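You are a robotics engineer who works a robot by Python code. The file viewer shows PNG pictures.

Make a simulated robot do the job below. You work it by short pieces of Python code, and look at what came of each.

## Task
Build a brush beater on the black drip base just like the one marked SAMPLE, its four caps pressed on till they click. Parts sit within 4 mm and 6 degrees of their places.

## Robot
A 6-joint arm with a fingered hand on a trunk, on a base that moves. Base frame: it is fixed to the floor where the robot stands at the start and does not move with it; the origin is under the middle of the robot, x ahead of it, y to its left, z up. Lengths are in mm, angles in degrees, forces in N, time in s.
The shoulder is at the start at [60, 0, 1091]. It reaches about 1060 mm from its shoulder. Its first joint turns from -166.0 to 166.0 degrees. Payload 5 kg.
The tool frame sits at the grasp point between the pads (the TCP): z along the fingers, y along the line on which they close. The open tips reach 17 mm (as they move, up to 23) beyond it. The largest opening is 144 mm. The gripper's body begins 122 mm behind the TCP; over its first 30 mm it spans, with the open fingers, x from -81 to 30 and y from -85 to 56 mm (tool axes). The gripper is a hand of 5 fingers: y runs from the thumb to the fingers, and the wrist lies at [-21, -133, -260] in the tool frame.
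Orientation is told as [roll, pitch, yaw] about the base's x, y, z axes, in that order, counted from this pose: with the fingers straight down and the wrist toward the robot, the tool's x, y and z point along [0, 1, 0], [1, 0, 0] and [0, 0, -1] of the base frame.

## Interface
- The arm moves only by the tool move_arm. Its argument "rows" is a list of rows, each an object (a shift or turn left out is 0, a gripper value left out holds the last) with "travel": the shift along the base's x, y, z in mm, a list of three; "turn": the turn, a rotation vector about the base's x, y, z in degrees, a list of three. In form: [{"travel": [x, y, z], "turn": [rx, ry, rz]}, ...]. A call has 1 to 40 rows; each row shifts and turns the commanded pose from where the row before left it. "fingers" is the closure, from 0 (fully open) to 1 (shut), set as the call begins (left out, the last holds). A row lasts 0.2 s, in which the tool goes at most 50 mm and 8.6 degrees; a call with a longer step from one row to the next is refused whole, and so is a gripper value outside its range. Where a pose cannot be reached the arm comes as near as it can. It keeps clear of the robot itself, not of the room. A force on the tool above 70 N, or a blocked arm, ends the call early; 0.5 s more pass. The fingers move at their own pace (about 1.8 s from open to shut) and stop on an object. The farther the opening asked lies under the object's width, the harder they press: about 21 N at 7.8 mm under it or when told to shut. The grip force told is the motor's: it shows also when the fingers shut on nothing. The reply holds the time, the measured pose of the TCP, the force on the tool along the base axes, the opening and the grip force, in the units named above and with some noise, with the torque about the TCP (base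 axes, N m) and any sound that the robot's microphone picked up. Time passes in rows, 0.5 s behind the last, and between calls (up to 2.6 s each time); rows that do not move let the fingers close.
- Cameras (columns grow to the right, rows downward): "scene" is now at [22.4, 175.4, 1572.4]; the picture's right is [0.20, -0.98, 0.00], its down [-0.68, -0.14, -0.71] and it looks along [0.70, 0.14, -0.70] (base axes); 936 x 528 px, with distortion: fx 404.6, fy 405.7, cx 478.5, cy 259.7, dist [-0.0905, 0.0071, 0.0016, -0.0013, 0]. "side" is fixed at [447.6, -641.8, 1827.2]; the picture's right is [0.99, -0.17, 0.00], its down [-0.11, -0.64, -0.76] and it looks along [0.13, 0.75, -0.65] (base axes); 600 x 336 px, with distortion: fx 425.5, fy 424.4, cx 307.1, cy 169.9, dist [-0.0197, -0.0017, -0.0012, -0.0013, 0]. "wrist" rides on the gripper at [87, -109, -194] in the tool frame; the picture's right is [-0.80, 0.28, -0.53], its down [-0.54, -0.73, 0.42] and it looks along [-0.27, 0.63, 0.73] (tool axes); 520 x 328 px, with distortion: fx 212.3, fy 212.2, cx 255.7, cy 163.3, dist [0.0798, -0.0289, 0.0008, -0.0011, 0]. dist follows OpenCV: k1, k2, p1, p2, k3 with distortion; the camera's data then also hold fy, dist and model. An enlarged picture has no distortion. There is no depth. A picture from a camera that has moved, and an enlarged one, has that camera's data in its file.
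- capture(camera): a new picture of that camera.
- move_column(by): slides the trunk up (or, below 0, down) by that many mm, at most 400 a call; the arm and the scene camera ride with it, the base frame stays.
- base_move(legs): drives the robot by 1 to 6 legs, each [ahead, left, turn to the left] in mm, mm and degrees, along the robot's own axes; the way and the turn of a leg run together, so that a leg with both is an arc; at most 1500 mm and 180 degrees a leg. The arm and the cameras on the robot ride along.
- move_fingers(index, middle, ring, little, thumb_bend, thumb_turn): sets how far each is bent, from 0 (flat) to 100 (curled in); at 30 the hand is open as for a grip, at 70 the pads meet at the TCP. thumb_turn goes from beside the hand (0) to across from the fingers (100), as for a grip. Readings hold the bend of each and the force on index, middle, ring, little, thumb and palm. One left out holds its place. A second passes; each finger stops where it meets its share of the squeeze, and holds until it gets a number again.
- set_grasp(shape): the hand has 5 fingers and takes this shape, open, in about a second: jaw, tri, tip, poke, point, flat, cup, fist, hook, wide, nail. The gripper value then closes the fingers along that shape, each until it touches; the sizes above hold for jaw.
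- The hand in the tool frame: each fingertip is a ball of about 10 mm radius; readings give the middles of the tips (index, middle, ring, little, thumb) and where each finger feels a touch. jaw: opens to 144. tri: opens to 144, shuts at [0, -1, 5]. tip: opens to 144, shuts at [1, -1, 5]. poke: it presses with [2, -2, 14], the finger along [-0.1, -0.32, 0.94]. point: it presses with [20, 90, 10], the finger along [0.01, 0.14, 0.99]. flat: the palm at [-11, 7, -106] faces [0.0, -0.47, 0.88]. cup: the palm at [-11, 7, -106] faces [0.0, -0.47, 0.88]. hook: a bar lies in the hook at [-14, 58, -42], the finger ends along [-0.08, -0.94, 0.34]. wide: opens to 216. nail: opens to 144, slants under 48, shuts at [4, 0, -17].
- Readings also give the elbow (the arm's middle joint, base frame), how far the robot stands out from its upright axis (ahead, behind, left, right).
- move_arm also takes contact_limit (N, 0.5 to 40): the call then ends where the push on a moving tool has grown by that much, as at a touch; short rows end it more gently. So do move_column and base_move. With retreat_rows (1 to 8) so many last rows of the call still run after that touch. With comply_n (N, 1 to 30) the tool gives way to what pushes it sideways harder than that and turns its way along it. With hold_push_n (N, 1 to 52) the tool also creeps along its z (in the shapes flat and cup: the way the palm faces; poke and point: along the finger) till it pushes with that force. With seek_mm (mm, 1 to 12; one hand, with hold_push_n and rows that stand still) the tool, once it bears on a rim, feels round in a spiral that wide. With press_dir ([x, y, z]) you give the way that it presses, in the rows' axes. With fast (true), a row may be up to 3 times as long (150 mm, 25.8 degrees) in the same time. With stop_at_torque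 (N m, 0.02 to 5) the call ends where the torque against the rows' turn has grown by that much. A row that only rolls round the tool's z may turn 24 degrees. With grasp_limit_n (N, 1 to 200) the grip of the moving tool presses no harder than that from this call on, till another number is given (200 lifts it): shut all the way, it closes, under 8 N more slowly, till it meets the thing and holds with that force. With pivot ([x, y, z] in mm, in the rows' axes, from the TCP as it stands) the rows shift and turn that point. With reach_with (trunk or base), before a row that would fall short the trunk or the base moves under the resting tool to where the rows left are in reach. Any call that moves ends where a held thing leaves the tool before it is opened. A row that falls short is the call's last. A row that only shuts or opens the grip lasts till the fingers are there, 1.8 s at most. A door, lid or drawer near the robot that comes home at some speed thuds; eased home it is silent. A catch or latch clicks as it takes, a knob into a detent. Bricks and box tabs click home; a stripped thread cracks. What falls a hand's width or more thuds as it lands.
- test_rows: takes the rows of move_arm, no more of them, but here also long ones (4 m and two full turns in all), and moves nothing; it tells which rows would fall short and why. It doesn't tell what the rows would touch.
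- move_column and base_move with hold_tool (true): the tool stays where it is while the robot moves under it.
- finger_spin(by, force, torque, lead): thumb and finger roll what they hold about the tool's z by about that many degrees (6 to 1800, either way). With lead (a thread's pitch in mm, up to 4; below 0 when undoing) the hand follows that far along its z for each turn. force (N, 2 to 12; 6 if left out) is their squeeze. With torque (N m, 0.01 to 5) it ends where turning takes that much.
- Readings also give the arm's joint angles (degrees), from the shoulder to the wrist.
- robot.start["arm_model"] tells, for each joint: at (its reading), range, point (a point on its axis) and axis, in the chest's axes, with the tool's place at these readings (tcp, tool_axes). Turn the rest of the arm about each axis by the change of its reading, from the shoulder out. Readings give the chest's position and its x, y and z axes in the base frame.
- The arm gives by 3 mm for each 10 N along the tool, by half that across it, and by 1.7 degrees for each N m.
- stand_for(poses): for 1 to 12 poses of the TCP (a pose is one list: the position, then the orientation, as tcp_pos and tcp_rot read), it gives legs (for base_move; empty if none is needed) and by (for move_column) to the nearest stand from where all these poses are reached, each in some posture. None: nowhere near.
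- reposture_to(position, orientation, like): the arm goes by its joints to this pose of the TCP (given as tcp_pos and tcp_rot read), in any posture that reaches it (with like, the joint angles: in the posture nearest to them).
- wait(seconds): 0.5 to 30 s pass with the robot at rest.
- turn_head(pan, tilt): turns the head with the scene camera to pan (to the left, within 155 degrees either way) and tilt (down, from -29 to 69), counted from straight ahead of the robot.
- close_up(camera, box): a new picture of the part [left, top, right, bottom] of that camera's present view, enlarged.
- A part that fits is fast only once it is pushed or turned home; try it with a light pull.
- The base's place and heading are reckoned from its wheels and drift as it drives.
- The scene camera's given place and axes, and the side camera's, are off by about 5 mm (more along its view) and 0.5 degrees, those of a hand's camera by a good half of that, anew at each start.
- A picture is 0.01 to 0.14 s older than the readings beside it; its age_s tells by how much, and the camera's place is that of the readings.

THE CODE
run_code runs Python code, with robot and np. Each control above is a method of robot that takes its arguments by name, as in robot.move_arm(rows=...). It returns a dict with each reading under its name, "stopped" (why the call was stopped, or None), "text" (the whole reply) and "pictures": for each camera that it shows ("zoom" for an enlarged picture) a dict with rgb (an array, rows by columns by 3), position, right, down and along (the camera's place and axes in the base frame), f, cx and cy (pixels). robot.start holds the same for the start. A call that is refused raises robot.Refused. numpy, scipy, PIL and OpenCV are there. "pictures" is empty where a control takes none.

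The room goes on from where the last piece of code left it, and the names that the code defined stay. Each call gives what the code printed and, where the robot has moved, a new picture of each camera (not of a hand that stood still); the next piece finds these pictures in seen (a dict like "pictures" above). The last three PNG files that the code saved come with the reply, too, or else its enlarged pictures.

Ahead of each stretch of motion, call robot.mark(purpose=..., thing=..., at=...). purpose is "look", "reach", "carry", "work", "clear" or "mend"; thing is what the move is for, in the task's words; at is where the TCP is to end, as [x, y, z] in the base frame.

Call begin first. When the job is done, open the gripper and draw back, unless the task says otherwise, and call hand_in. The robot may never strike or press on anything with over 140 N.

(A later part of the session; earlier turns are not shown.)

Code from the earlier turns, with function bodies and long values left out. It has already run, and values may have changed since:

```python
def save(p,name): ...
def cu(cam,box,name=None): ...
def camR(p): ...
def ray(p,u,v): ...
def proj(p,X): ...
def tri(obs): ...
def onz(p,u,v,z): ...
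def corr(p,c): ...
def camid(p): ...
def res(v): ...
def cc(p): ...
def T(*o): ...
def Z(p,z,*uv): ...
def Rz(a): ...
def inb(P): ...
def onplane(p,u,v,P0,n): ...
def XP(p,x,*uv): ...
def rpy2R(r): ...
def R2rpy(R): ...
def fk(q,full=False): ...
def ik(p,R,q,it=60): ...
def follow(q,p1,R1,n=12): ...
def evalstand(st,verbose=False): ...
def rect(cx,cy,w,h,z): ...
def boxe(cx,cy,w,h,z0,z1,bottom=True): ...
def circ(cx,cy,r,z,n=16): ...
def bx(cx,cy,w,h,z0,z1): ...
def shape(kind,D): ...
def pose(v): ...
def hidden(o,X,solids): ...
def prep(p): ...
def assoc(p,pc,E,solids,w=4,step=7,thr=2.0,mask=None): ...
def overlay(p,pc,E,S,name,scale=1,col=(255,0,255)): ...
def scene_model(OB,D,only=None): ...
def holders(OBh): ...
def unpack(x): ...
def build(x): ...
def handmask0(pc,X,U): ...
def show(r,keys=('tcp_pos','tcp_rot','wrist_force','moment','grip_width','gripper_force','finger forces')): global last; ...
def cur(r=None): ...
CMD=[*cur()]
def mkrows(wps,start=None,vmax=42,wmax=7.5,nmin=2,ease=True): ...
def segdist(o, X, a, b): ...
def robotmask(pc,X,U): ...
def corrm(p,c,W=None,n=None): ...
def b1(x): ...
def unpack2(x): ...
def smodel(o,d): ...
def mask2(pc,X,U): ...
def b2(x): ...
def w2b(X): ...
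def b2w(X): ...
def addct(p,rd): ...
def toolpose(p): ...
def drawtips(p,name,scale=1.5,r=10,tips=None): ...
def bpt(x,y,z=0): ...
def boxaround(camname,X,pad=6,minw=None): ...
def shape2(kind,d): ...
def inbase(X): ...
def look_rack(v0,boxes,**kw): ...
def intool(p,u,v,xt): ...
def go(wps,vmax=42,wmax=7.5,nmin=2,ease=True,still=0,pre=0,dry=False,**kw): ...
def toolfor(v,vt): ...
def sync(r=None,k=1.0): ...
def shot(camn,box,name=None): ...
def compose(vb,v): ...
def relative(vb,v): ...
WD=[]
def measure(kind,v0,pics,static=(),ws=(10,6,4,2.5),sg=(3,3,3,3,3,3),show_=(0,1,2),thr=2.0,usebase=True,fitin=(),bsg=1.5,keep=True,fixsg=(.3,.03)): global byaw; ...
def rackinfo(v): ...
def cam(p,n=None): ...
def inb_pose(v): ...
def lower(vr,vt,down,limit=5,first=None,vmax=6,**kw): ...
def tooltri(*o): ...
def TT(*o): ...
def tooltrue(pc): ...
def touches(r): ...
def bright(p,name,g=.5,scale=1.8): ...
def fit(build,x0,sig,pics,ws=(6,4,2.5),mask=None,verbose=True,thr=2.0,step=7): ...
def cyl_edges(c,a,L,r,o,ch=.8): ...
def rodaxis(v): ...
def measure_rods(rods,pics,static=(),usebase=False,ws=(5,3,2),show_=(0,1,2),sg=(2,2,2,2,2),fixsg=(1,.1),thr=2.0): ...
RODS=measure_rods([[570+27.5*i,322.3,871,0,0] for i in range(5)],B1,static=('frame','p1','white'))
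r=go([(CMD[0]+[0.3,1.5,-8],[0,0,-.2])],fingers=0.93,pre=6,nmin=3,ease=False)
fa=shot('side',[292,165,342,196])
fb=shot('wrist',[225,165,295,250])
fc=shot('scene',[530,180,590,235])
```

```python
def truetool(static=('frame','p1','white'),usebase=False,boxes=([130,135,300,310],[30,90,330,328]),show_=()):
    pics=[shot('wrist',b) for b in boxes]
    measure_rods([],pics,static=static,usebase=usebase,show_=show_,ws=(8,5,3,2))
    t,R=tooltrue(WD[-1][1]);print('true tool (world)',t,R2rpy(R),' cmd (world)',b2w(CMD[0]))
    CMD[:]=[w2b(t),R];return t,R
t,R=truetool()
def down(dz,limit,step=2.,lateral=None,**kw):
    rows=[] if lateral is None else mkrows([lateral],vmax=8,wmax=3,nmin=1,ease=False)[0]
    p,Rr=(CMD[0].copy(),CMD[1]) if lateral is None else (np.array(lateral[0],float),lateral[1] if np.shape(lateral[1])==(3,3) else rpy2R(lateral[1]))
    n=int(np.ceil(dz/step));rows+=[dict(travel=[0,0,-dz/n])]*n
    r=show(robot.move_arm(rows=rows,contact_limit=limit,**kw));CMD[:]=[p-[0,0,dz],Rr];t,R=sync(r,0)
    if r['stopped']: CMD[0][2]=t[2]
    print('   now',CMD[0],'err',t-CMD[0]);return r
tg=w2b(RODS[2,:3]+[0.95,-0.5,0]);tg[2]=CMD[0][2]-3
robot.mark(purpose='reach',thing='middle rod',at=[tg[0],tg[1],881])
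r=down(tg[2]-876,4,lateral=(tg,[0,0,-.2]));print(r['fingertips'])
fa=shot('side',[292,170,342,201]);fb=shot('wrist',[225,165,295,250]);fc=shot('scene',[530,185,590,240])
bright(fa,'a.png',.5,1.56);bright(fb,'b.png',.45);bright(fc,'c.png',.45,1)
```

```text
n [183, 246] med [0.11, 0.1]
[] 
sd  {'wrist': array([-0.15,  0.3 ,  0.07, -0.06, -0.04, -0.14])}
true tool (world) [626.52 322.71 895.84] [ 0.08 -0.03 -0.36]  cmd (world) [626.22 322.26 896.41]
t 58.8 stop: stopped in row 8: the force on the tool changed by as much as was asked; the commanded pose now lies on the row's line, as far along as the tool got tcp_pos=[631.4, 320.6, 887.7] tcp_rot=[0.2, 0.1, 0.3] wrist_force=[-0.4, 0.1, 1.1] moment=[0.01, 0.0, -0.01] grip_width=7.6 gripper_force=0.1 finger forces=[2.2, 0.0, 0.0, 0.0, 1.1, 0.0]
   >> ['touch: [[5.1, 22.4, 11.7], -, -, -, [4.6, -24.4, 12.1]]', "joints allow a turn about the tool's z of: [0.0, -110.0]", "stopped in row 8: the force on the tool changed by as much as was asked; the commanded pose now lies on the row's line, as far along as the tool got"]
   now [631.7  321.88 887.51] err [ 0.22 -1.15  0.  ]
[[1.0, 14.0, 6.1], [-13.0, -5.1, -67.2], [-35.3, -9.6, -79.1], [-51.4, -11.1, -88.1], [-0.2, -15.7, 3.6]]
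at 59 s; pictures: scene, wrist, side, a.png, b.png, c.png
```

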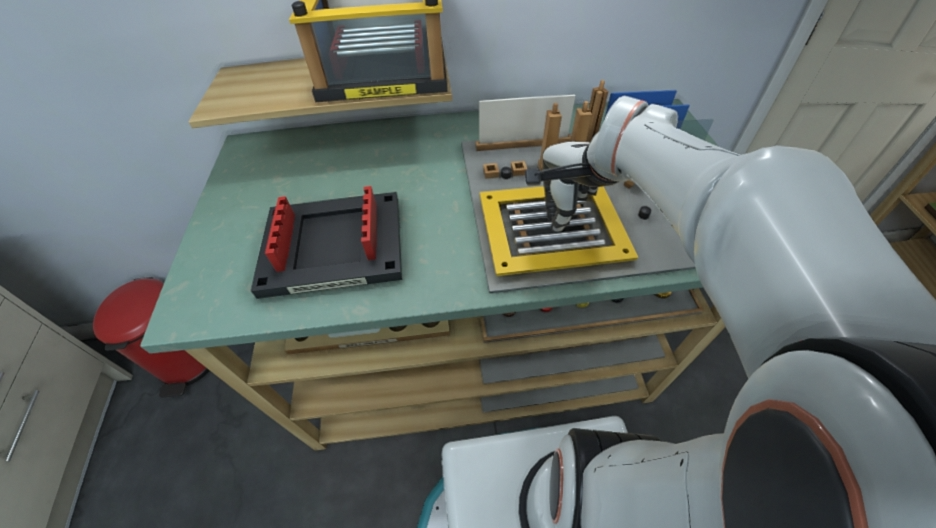

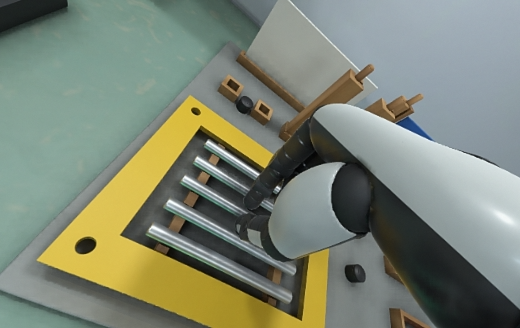

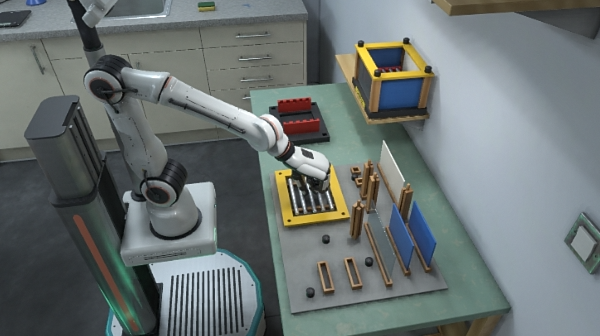

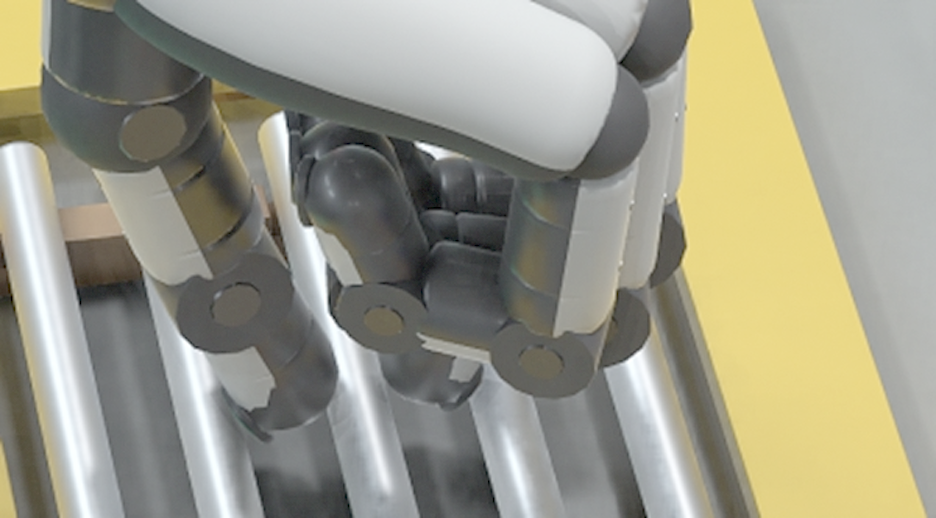

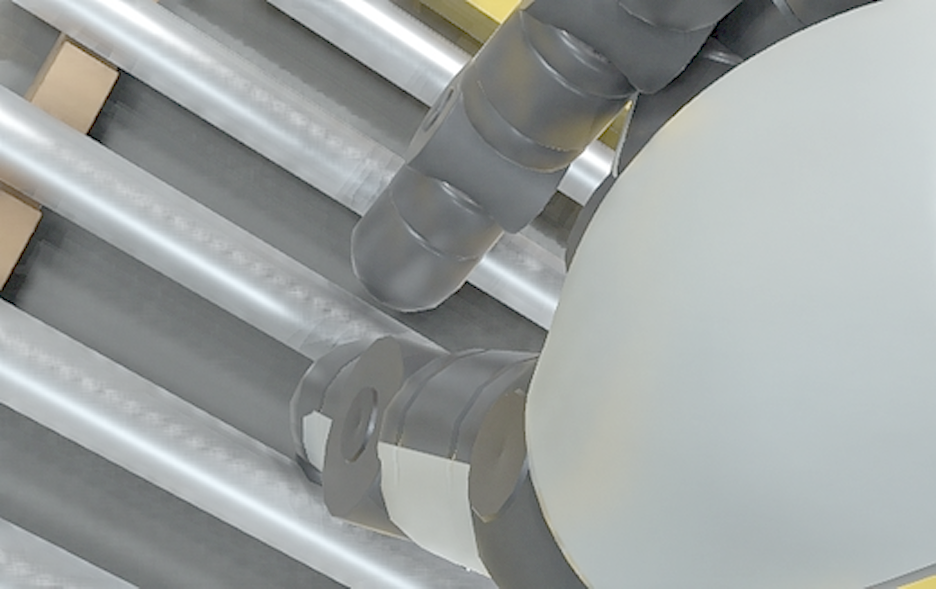

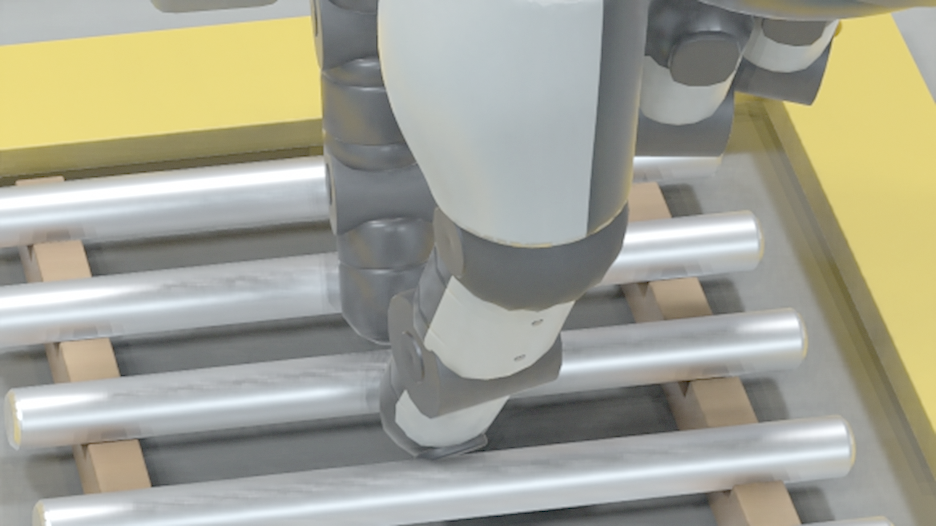

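```python
rows=[dict(travel=[0,0,0])]*2+[dict(travel=[.4,0,-1])]+[dict(travel=[0,0,-1])]*8
r=show(robot.move_arm(rows=rows,fingers=0.97,contact_limit=4));print(r['fingertips']);t,R=sync(r,0);CMD[0]+=[.4,0,0];CMD[0][2]=t[2];print(t)
```

```text
t 60.3 stop: stopped in row 4: the force on the tool changed by as much as was asked; the commanded pose now lies on the row's line, as far along as the tool got tcp_pos=[631.9, 321.6, 888.0] tcp_rot=[0.2, 0.1, 0.3] wrist_force=[-0.5, 0.1, 2.8] moment=[-0.02, 0.03, 0.02] grip_width=3.8 gripper_force=5.1 finger forces=[0.0, 0.0, 0.0, 0.1, 3.1, 0.0]
   >> ['touch: [-, -, -, -, [1.3, -2.9, 9.7]]', "joints allow a turn about the tool's z of: [0.0, -110.0]", "stopped in row 4: the force on the tool changed by as much as was asked; the commanded pose now lies on the row's line, as far along as the tool got"]
[[1.4, 6.6, 4.4], [-12.1, -4.4, -77.5], [-36.3, -8.1, -87.4], [-52.3, -9.3, -96.1], [0.0, -9.3, 3.0]]
[631.87 320.89 887.99]
at 60 s; pictures: scene, wrist, side
```

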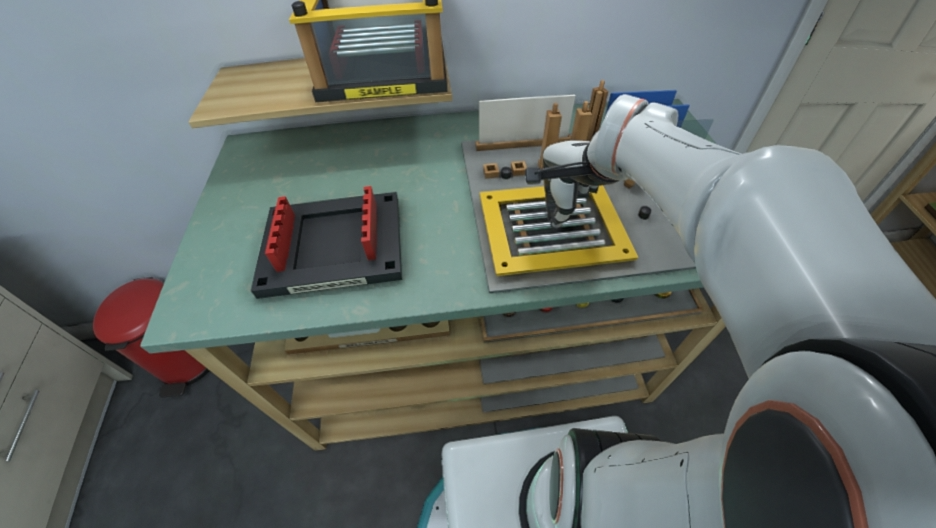

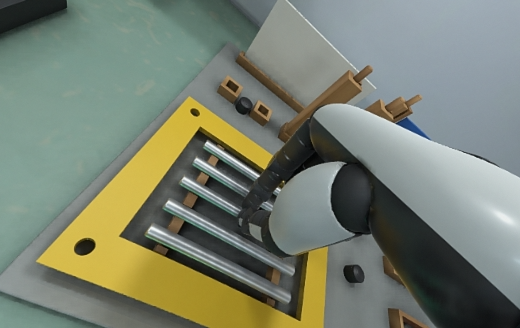

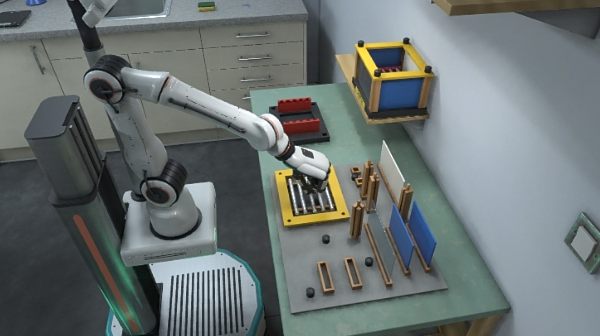

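```python
r=show(robot.move_arm(rows=[dict(travel=[0,0,0])],fingers=0.945));print(r['fingertips'])
r=show(robot.move_arm(rows=[dict(travel=[0,0,-1])]*10,contact_limit=7));print(r['fingertips']);t,R=sync(r,0);CMD[0][2]=t[2];print(t)
fa=shot('side',[292,170,342,201]);fb=shot('wrist',[225,165,295,250]);fc=shot('scene',[530,185,590,240])
bright(fa,'a.png',.5,1.56);bright(fb,'b.png',.45);bright(fc,'c.png',.45,1)
```

```text
t 61.0 stop: None tcp_pos=[632.5, 321.9, 887.6] tcp_rot=[0.2, 0.2, 0.3] wrist_force=[-0.8, -0.2, -0.7] moment=[-0.02, 0.01, 0.02] grip_width=7.8 gripper_force=0.0 finger forces=[0.1, 0.0, 0.0, 0.0, 0.0, 0.0]
   >> ['mean force: [-0.22, -0.04, 1.67]', "joints allow a turn about the tool's z of: [0.0, -110.0]"]
[[1.7, 12.8, 4.9], [-11.7, -4.9, -71.9], [-34.6, -12.0, -82.8], [-52.3, -10.1, -91.2], [-0.2, -15.2, 3.8]]
t 63.0 stop: stopped in row 7: the force on the tool changed by as much as was asked; the commanded pose now lies on the row's line, as far along as the tool got tcp_pos=[631.4, 321.7, 886.2] tcp_rot=[0.2, 0.1, 0.3] wrist_force=[-2.4, -0.9, 3.2] moment=[-0.02, -0.04, 0.0] grip_width=7.7 gripper_force=0.1 finger forces=[4.5, 0.0, 0.0, 0.0, 1.5, 0.1]
   >> ['touch: [[4.8, 20.8, 10.2], -, -, -, [4.1, -21.5, 9.6]]', "joints allow a turn about the tool's z of: [0.0, -110.0]", "stopped in row 7: the force on the tool changed by as much as was asked; the commanded pose now lies on the row's line, as far along as the tool got"]
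[[1.7, 12.8, 4.9], [-12.5, -5.7, -67.2], [-34.9, -10.0, -78.4], [-51.3, -11.5, -88.2], [-0.2, -15.2, 3.8]]
[631.47 321.45 885.87]
at 63 s; pictures: scene, wrist, side, a.png, b.png, c.png
```

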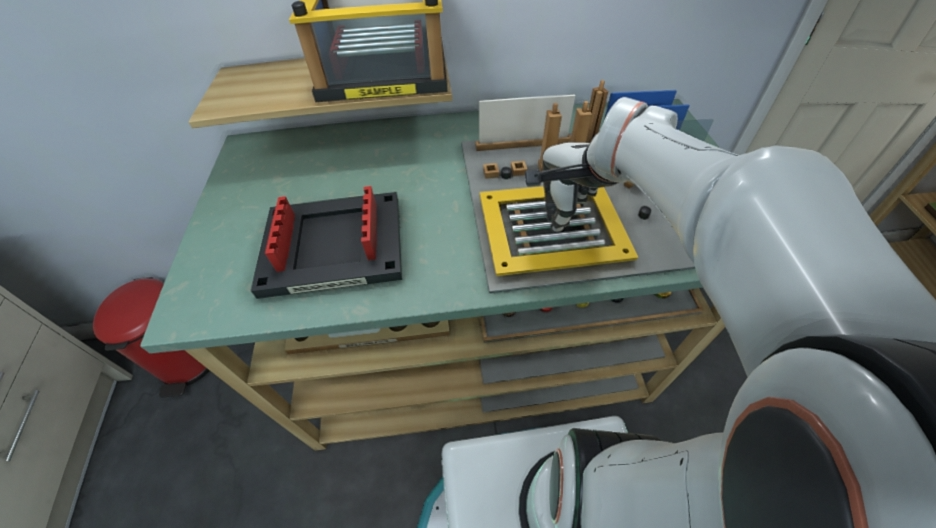

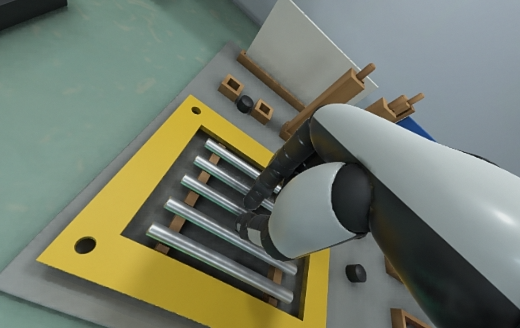

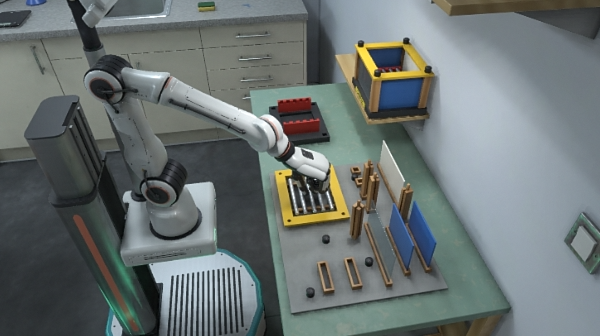

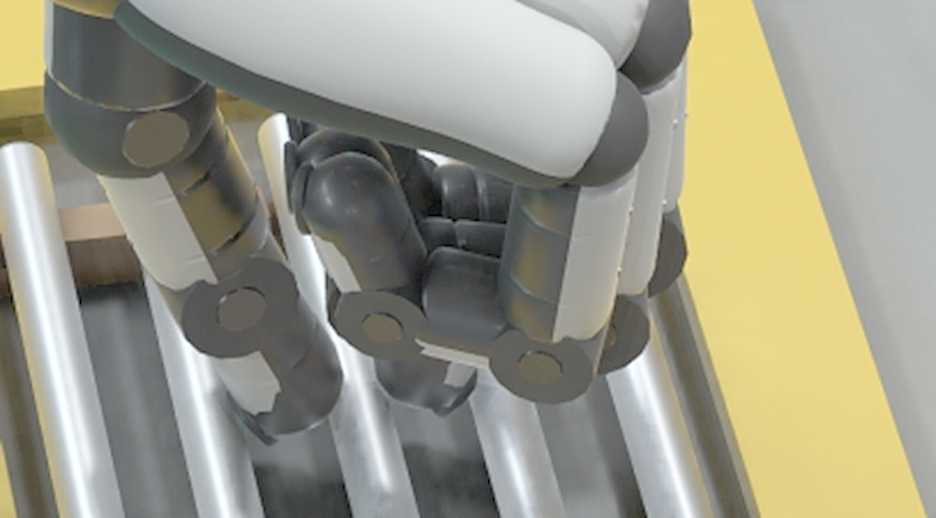

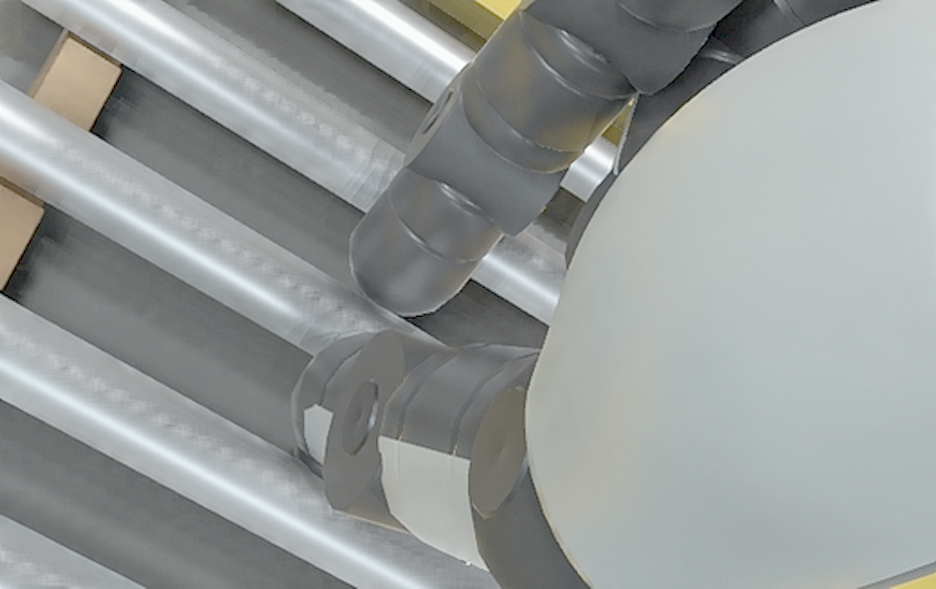

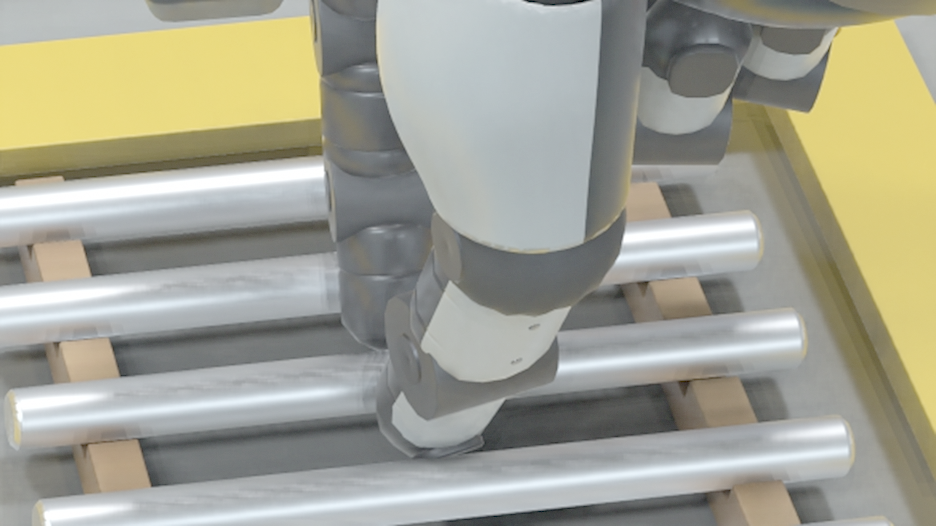

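```python
robot.mark(purpose='mend',thing='middle rod',at=[CMD[0][0],CMD[0][1],882])
r=go([(CMD[0]+[-.4,0,4.5],None)],nmin=1,ease=False)
r=show(robot.move_arm(rows=[dict(travel=[0,0,0])],fingers=0.965));print(r['fingertips'])
t,R=truetool()
```

```text
t 63.7 stop: None tcp_pos=[630.9, 321.1, 891.0] tcp_rot=[0.2, 0.1, 0.3] wrist_force=[-0.9, 0.9, 1.3] moment=[0.0, 0.0, 0.06] grip_width=7.7 gripper_force=0.1 finger forces=[1.6, 0.0, 0.0, 0.1, 0.1, 0.1]
   >> ['touch: [[5.2, 23.2, 15.2], -, -, -, -]', "joints allow a turn about the tool's z of: [0.0, -110.0]"]
   cmd [631.7  321.88 890.37] [ 0.   0.  -0.2] err [-0.49 -0.98 -0.  ] [0.15 0.02 0.48] rows 1
t 64.4 stop: None tcp_pos=[631.2, 319.6, 889.1] tcp_rot=[0.2, 0.1, 0.3] wrist_force=[-0.2, 0.2, 0.0] moment=[0.01, 0.05, 0.0] grip_width=2.6 gripper_force=0.0 finger forces=[0.1, 0.1, 0.0, 0.0, 0.1, 0.1]
   >> ['mean force: [-0.55, 0.24, 0.36]', "joints allow a turn about the tool's z of: [0.0, -110.0]"]
[[1.3, 12.4, 6.0], [-12.2, -5.6, -66.7], [-35.3, -10.3, -78.4], [-52.4, -10.6, -87.3], [0.3, -13.2, 5.9]]
n [180, 245] med [0.1, 0.11]
[] 
sd  {'wrist': array([ 0.75,  0.99, -0.65, -0.02, -0.03, -0.04])}
true tool (world) [626.44 322.36 888.95] [ 0.07 -0.    0.16]  cmd (world) [626.46 322.07 890.28]
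at 64 s; pictures: scene, wrist, side, 187_zoom.png, 188_zoom.png
```

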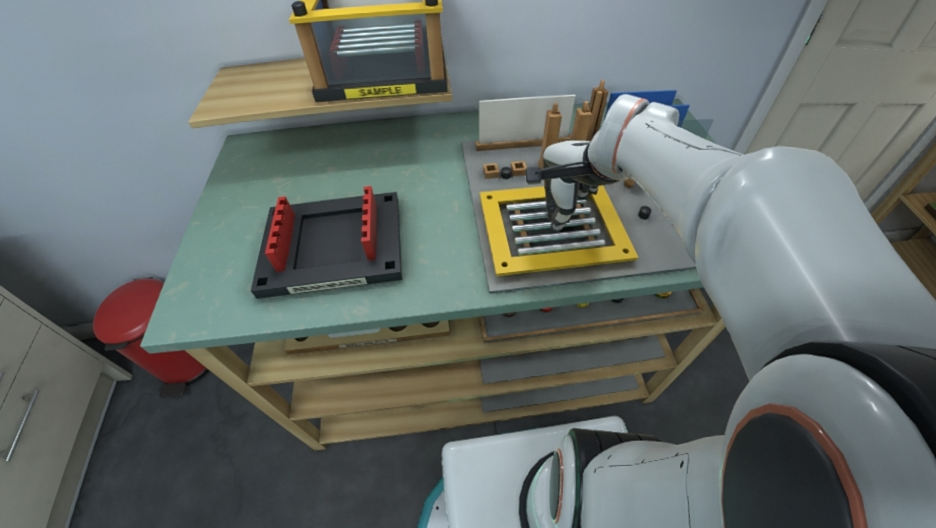

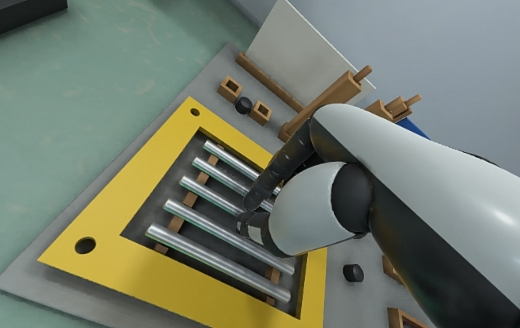

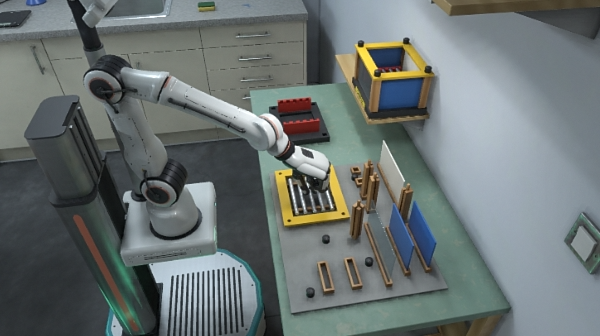

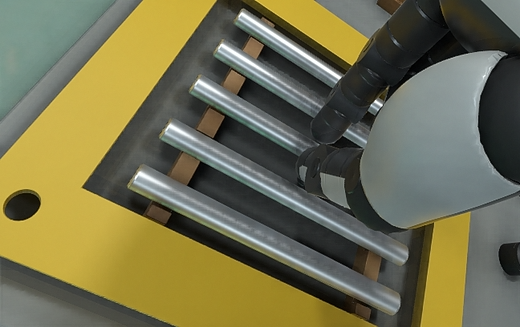

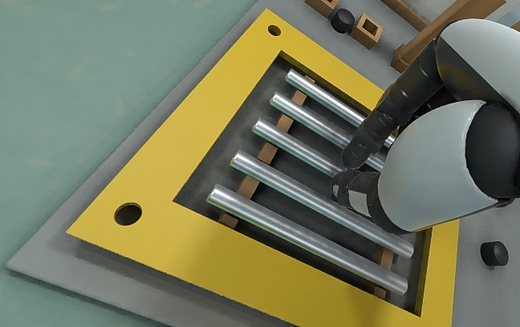

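```python
robot.mark(purpose='reach',thing='middle rod',at=[CMD[0][0],CMD[0][1],882])
rows=[dict(travel=[-.3,0,-1.5])]+[dict(travel=[0,0,-1])]*10
r=show(robot.move_arm(rows=rows,contact_limit=7));print(r['fingertips']);t,R=sync(r,0);CMD[0][0]-=.3;CMD[0][2]=t[2];print(t)
t,R=tooltrue((measure_rods([],[shot('wrist',[30,90,330,328])],static=('frame','p1','white'),show_=()),WD[-1][1])[1]);print(t)
fa=shot('side',[292,170,342,201]);fb=shot('wrist',[225,165,295,250]);fc=shot('scene',[530,185,590,240])
bright(fa,'a.png',.5,1.56);bright(fb,'b.png',.45);bright(fc,'c.png',.45,1)
```

```text
t 66.6 stop: stopped in row 9: the force on the tool changed by as much as was asked; the commanded pose now lies on the row's line, as far along as the tool got tcp_pos=[632.1, 321.1, 884.2] tcp_rot=[0.2, 0.0, 0.3] wrist_force=[-0.9, 0.2, 3.0] moment=[0.0, -0.02, -0.01] grip_width=7.0 gripper_force=0.1 finger forces=[3.0, 0.0, 0.0, 0.1, 0.4, 0.1]
   >> ['touch: [[4.5, 15.9, 10.0], -, -, -, [0.0, -6.3, 10.5]]', "joints allow a turn about the tool's z of: [0.0, 0.0]", "stopped in row 9: the force on the tool changed by as much as was asked; the commanded pose now lies on the row's line, as far along as the tool got"]
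[[1.6, 11.8, 6.6], [-12.6, -5.3, -67.1], [-35.3, -10.3, -78.4], [-52.4, -10.6, -87.3], [-0.3, -15.1, 3.8]]
[632.01 321.12 884.4 ]
n [249] med [0.07]
[] 
sd  {'wrist': array([-0.1 , -0.61,  0.07, -0.08, -0.01,  0.03])}
[626.8  322.29 884.71]
at 67 s; pictures: scene, wrist, side, a.png, b.png, c.png
```

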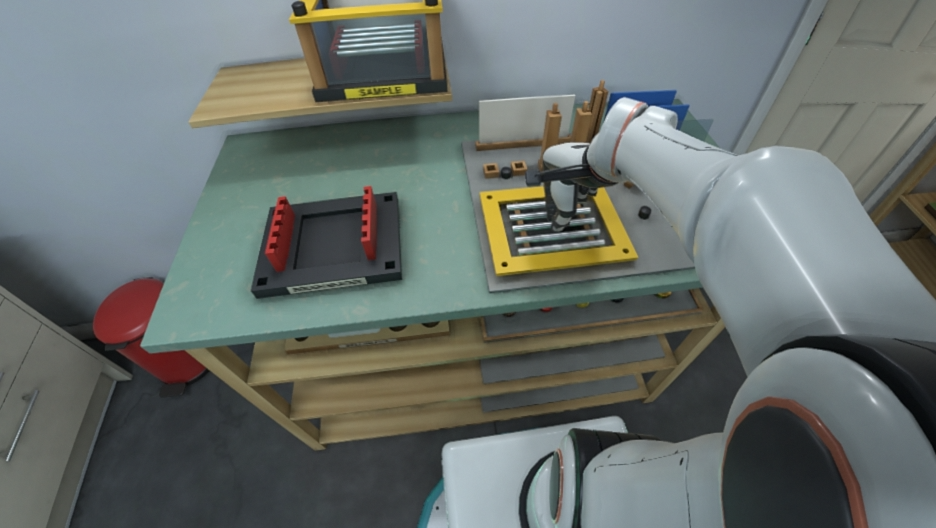

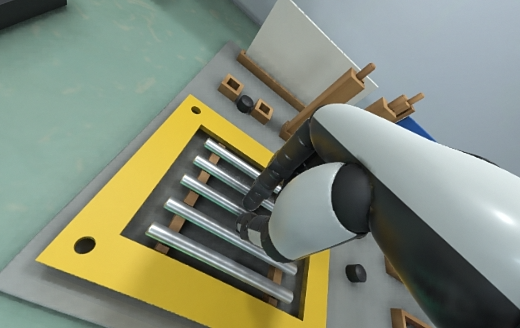

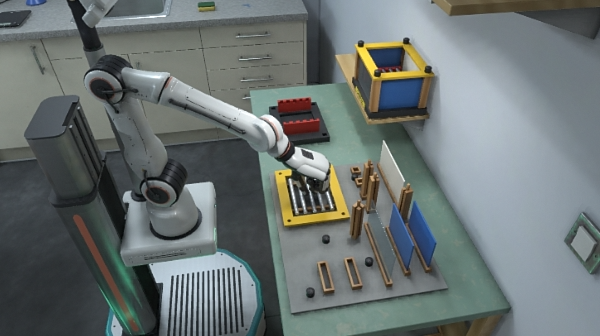

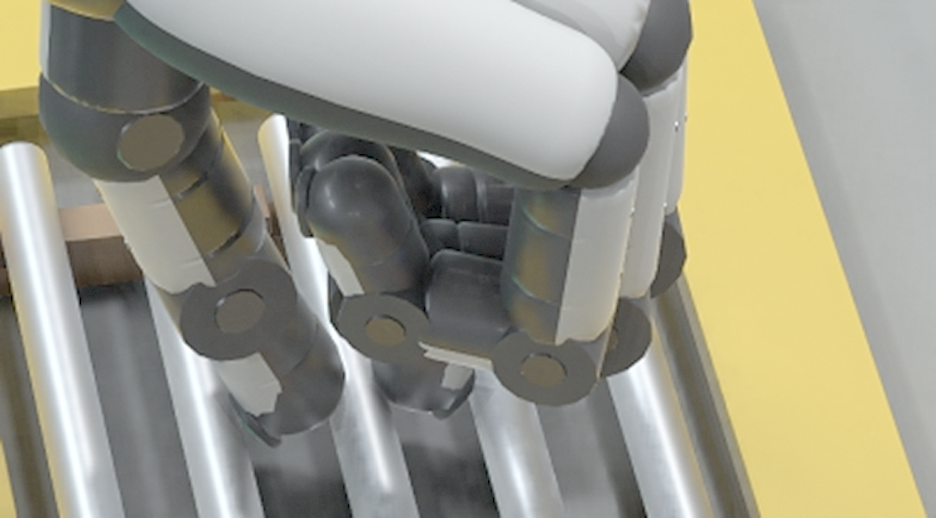

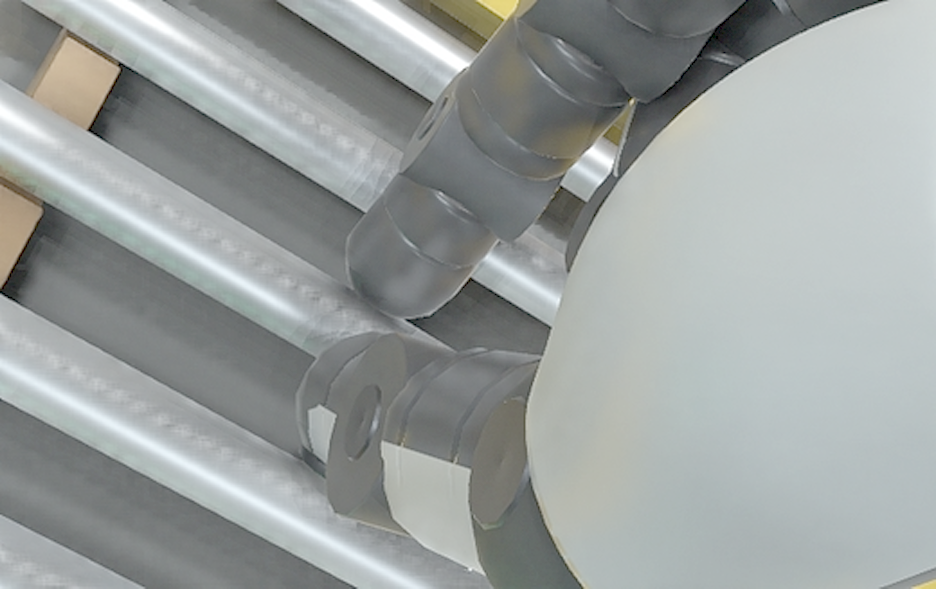

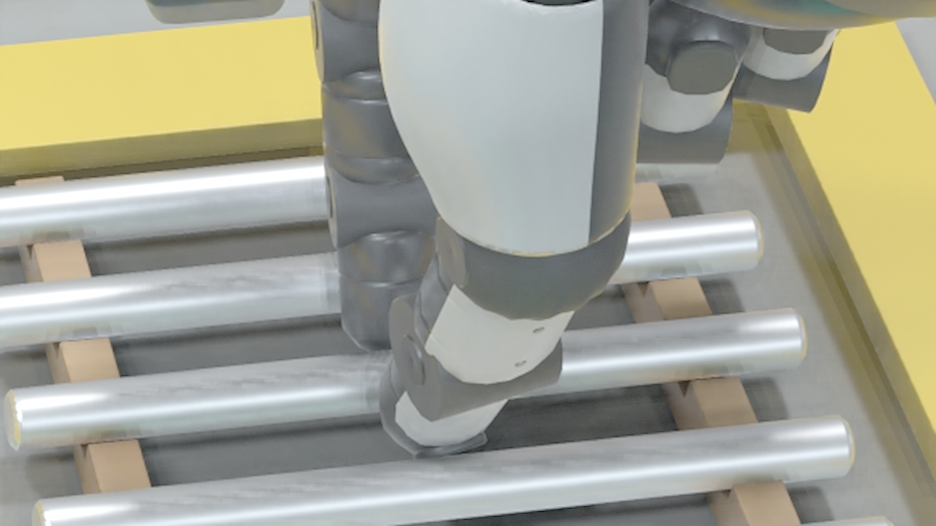

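```python
robot.mark(purpose='reach',thing='middle rod',at=CMD[0].tolist())
r=show(robot.move_arm(rows=[dict(travel=[0,0,0])]*3,fingers=1.0,grasp_limit_n=10,hold_push_n=4));print(r['fingertips']);print(sync(r,0)[0])
fa=shot('side',[292,170,342,201]);fb=shot('wrist',[225,165,295,250]);fc=shot('scene',[530,185,590,240])
bright(fa,'a.png',.5,1.56);bright(fb,'b.png',.45);bright(fc,'c.png',.45,1)
```

```text
t 68.1 stop: None tcp_pos=[631.2, 321.3, 883.5] tcp_rot=[0.1, 0.1, 0.3] wrist_force=[1.4, -0.1, 3.1] moment=[0.01, 0.0, -0.02] grip_width=6.3 gripper_force=5.1 finger forces=[4.5, 0.1, 0.0, 0.0, 4.4, 0.1]
   >> ['mean force: [-0.35, 0.07, 4.47]', 'touch: [[2.0, 4.9, 9.2], -, -, -, [0.8, -7.5, 10.3]]', "joints allow a turn about the tool's z of: [0.0, 0.0]"]
[[2.0, 10.2, 5.2], [-12.5, -4.3, -75.1], [-34.6, -9.9, -86.4], [-52.3, -9.3, -94.6], [0.0, -13.8, 4.0]]
[631.44 320.95 883.89]
at 68 s; pictures: scene, wrist, side, a.png, b.png, c.png
```

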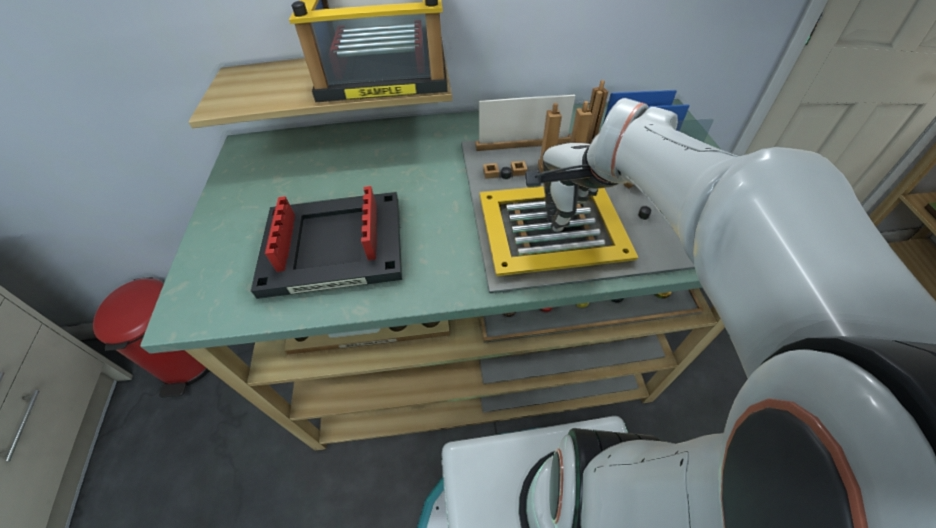

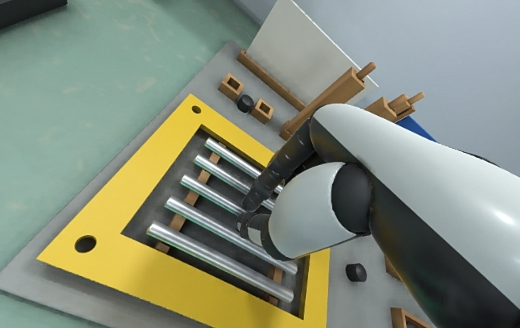

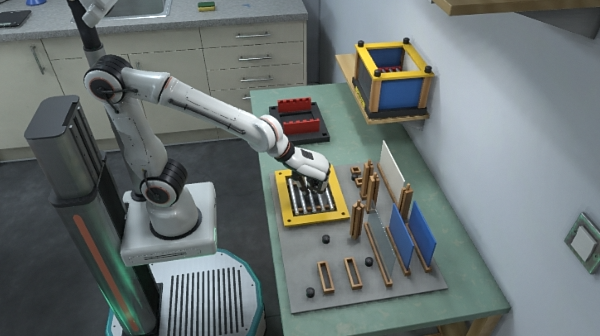

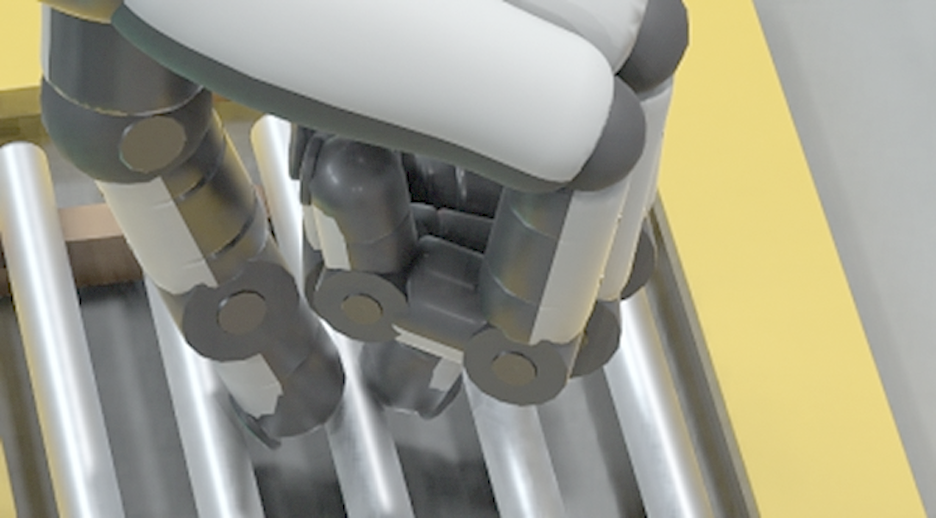

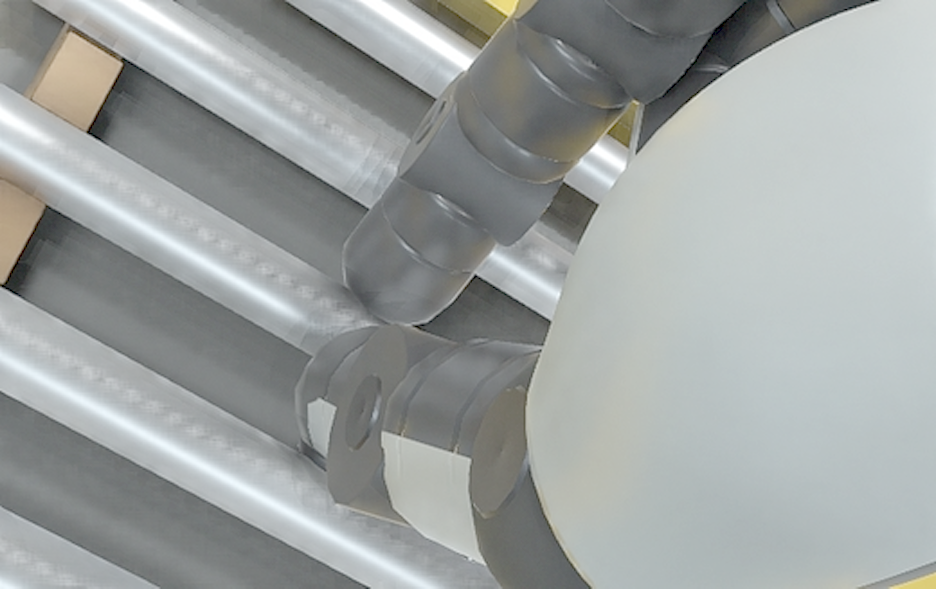

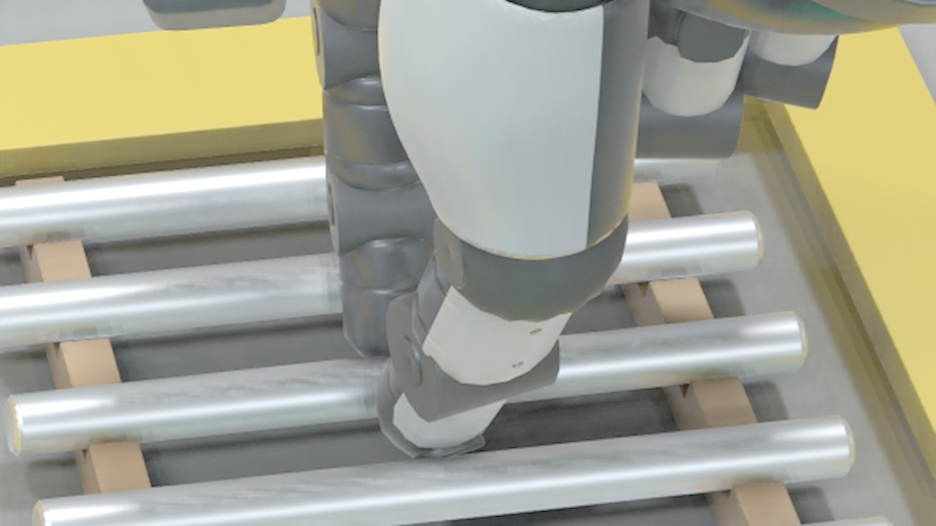

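```python
sync();robot.mark(purpose='carry',thing='middle rod',at=(CMD[0]+[0,0,14]).tolist())
rows=[dict(travel=[0,0,z]) for z in(1,2,3,4,4)]+[dict(travel=[0,0,0])]*2
r=show(robot.move_arm(rows=rows));print(r['fingertips']);print(sync(r)[0])
fa=shot('side',[285,160,355,225],'a.png');fb=shot('wrist',[130,135,300,310],'b.png');fc=shot('scene',[490,185,620,265],'c.png')
```

```text
t 69.5 stop: stopped in row 6: the held thing left the tool; the commanded pose is now the measured one tcp_pos=[631.8, 320.7, 892.8] tcp_rot=[0.2, 0.1, 0.3] wrist_force=[-0.5, 0.7, -0.5] moment=[-0.01, 0.0, -0.02] grip_width=0.1 gripper_force=10.0 finger forces=[0.1, 0.0, 0.1, 0.1, 0.0, 0.0]
   >> ["joints allow a turn about the tool's z of: [0.0, -110.0]", 'stopped in row 6: the held thing left the tool; the commanded pose is now the measured one']
[[1.8, 8.0, 5.6], [-12.5, -5.1, -66.9], [-36.1, -10.1, -77.3], [-51.7, -12.8, -88.1], [0.7, -10.8, 5.0]]
[631.4  320.24 892.56]
at 70 s; pictures: scene, wrist, side, a.png, b.png, c.png
```

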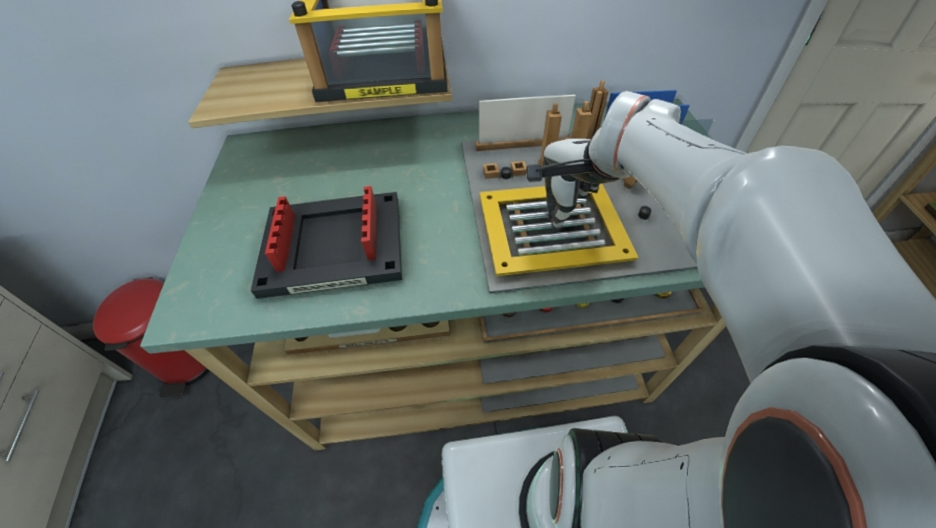

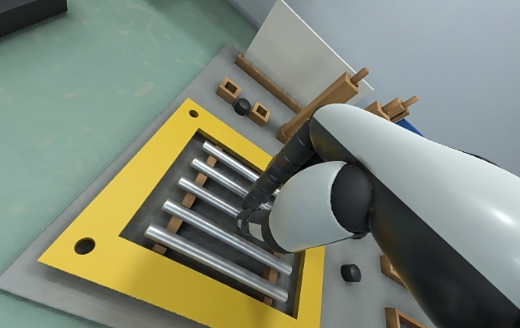

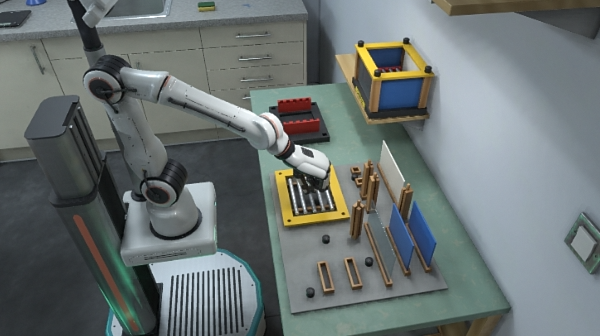

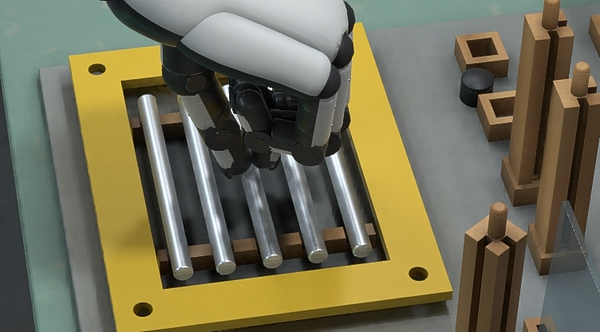

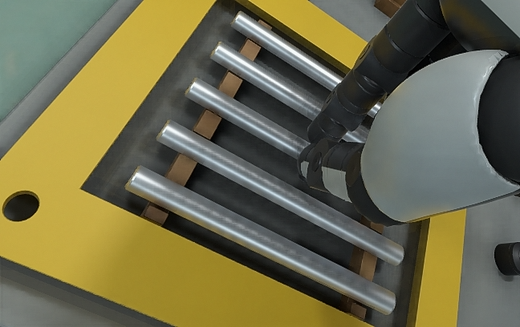

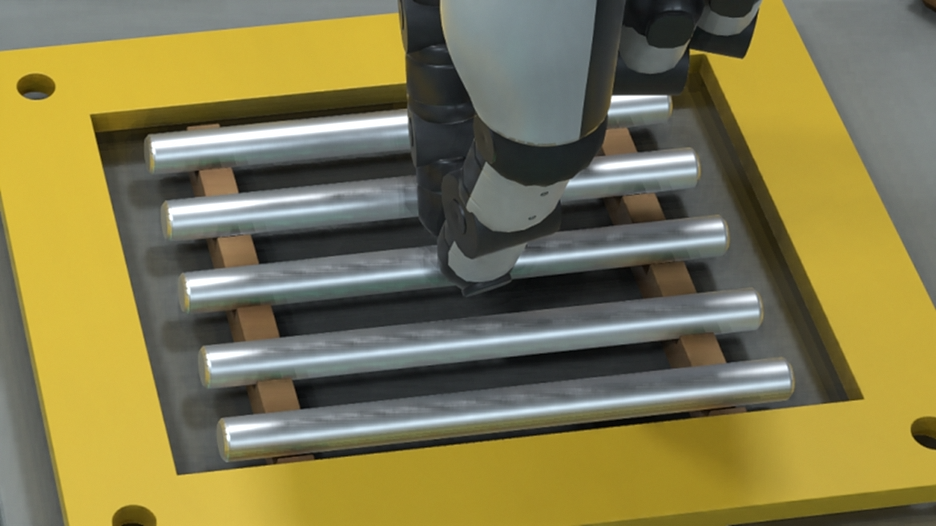

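```python
robot.mark(purpose='mend',thing='middle rod',at=(CMD[0]+[0,0,11]).tolist())
r=go([(CMD[0]+[0,0,11],[0,0,-.2])],fingers=0.8,nmin=2,ease=False)
r=show(robot.set_grasp(shape='nail'));print(r['fingertips'])
r=show(robot.move_arm(rows=[dict(travel=[0,0,0])],fingers=1-22/144));print(r['fingertips'],r['bend'])
fa=shot('side',[290,160,345,194]);fb=shot('wrist',[215,150,305,260]);fc=shot('scene',[525,175,595,235])
bright(fa,'a.png',.5,1.56);bright(fb,'b.png',.45);bright(fc,'c.png',.45,1)
```

```text
t 70.4 stop: None tcp_pos=[630.7, 322.7, 904.1] tcp_rot=[0.1, 0.1, -0.4] wrist_force=[0.2, 0.0, -0.1] moment=[-0.03, -0.03, -0.03] grip_width=25.4 gripper_force=0.1 finger forces=[0.0, 0.1, 0.0, 0.1, 0.0, 0.0]
   >> ["joints allow a turn about the tool's z of: [0.0, -110.0]"]
   cmd [631.4  320.24 903.56] [ 0.   0.  -0.2] err [-0.61  1.78  0.8 ] [ 0.13  0.08 -0.07] rows 2
t 71.3 stop: None tcp_pos=[630.8, 322.7, 904.0] tcp_rot=[0.1, 0.1, -0.4] wrist_force=[-0.1, -0.2, -0.8] moment=[-0.03, 0.0, -0.02] grip_width=144.0 gripper_force=0.0 finger forces=[0.0, 0.1, 0.0, 0.0, 0.0, 0.0]
[[0.0, 80.8, 4.1], [-12.5, -5.1, -66.9], [-34.6, -9.8, -78.6], [-51.7, -12.8, -88.1], [-0.6, -83.8, 2.8]]
t 74.0 stop: None tcp_pos=[632.0, 320.2, 903.9] tcp_rot=[0.1, 0.1, -0.4] wrist_force=[-0.3, -0.4, 0.0] moment=[0.01, -0.01, -0.04] grip_width=22.1 gripper_force=0.0 finger forces=[0.1, 0.0, 0.0, 0.1, 0.0, 0.0]
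   >> ['mean force: [-0.04, 0.04, 0.05]', "joints allow a turn about the tool's z of: [0.0, -110.0]"]
[[4.3, 19.8, -16.4], [-12.2, -5.9, -68.3], [-35.0, -9.7, -80.2], [-51.8, -12.6, -88.9], [2.7, -23.2, -18.2]] [73.0, 94.0, 96.0, 97.0, 48.0, 100.0]
at 74 s; pictures: scene, wrist, side, a.png, b.png, c.png
```

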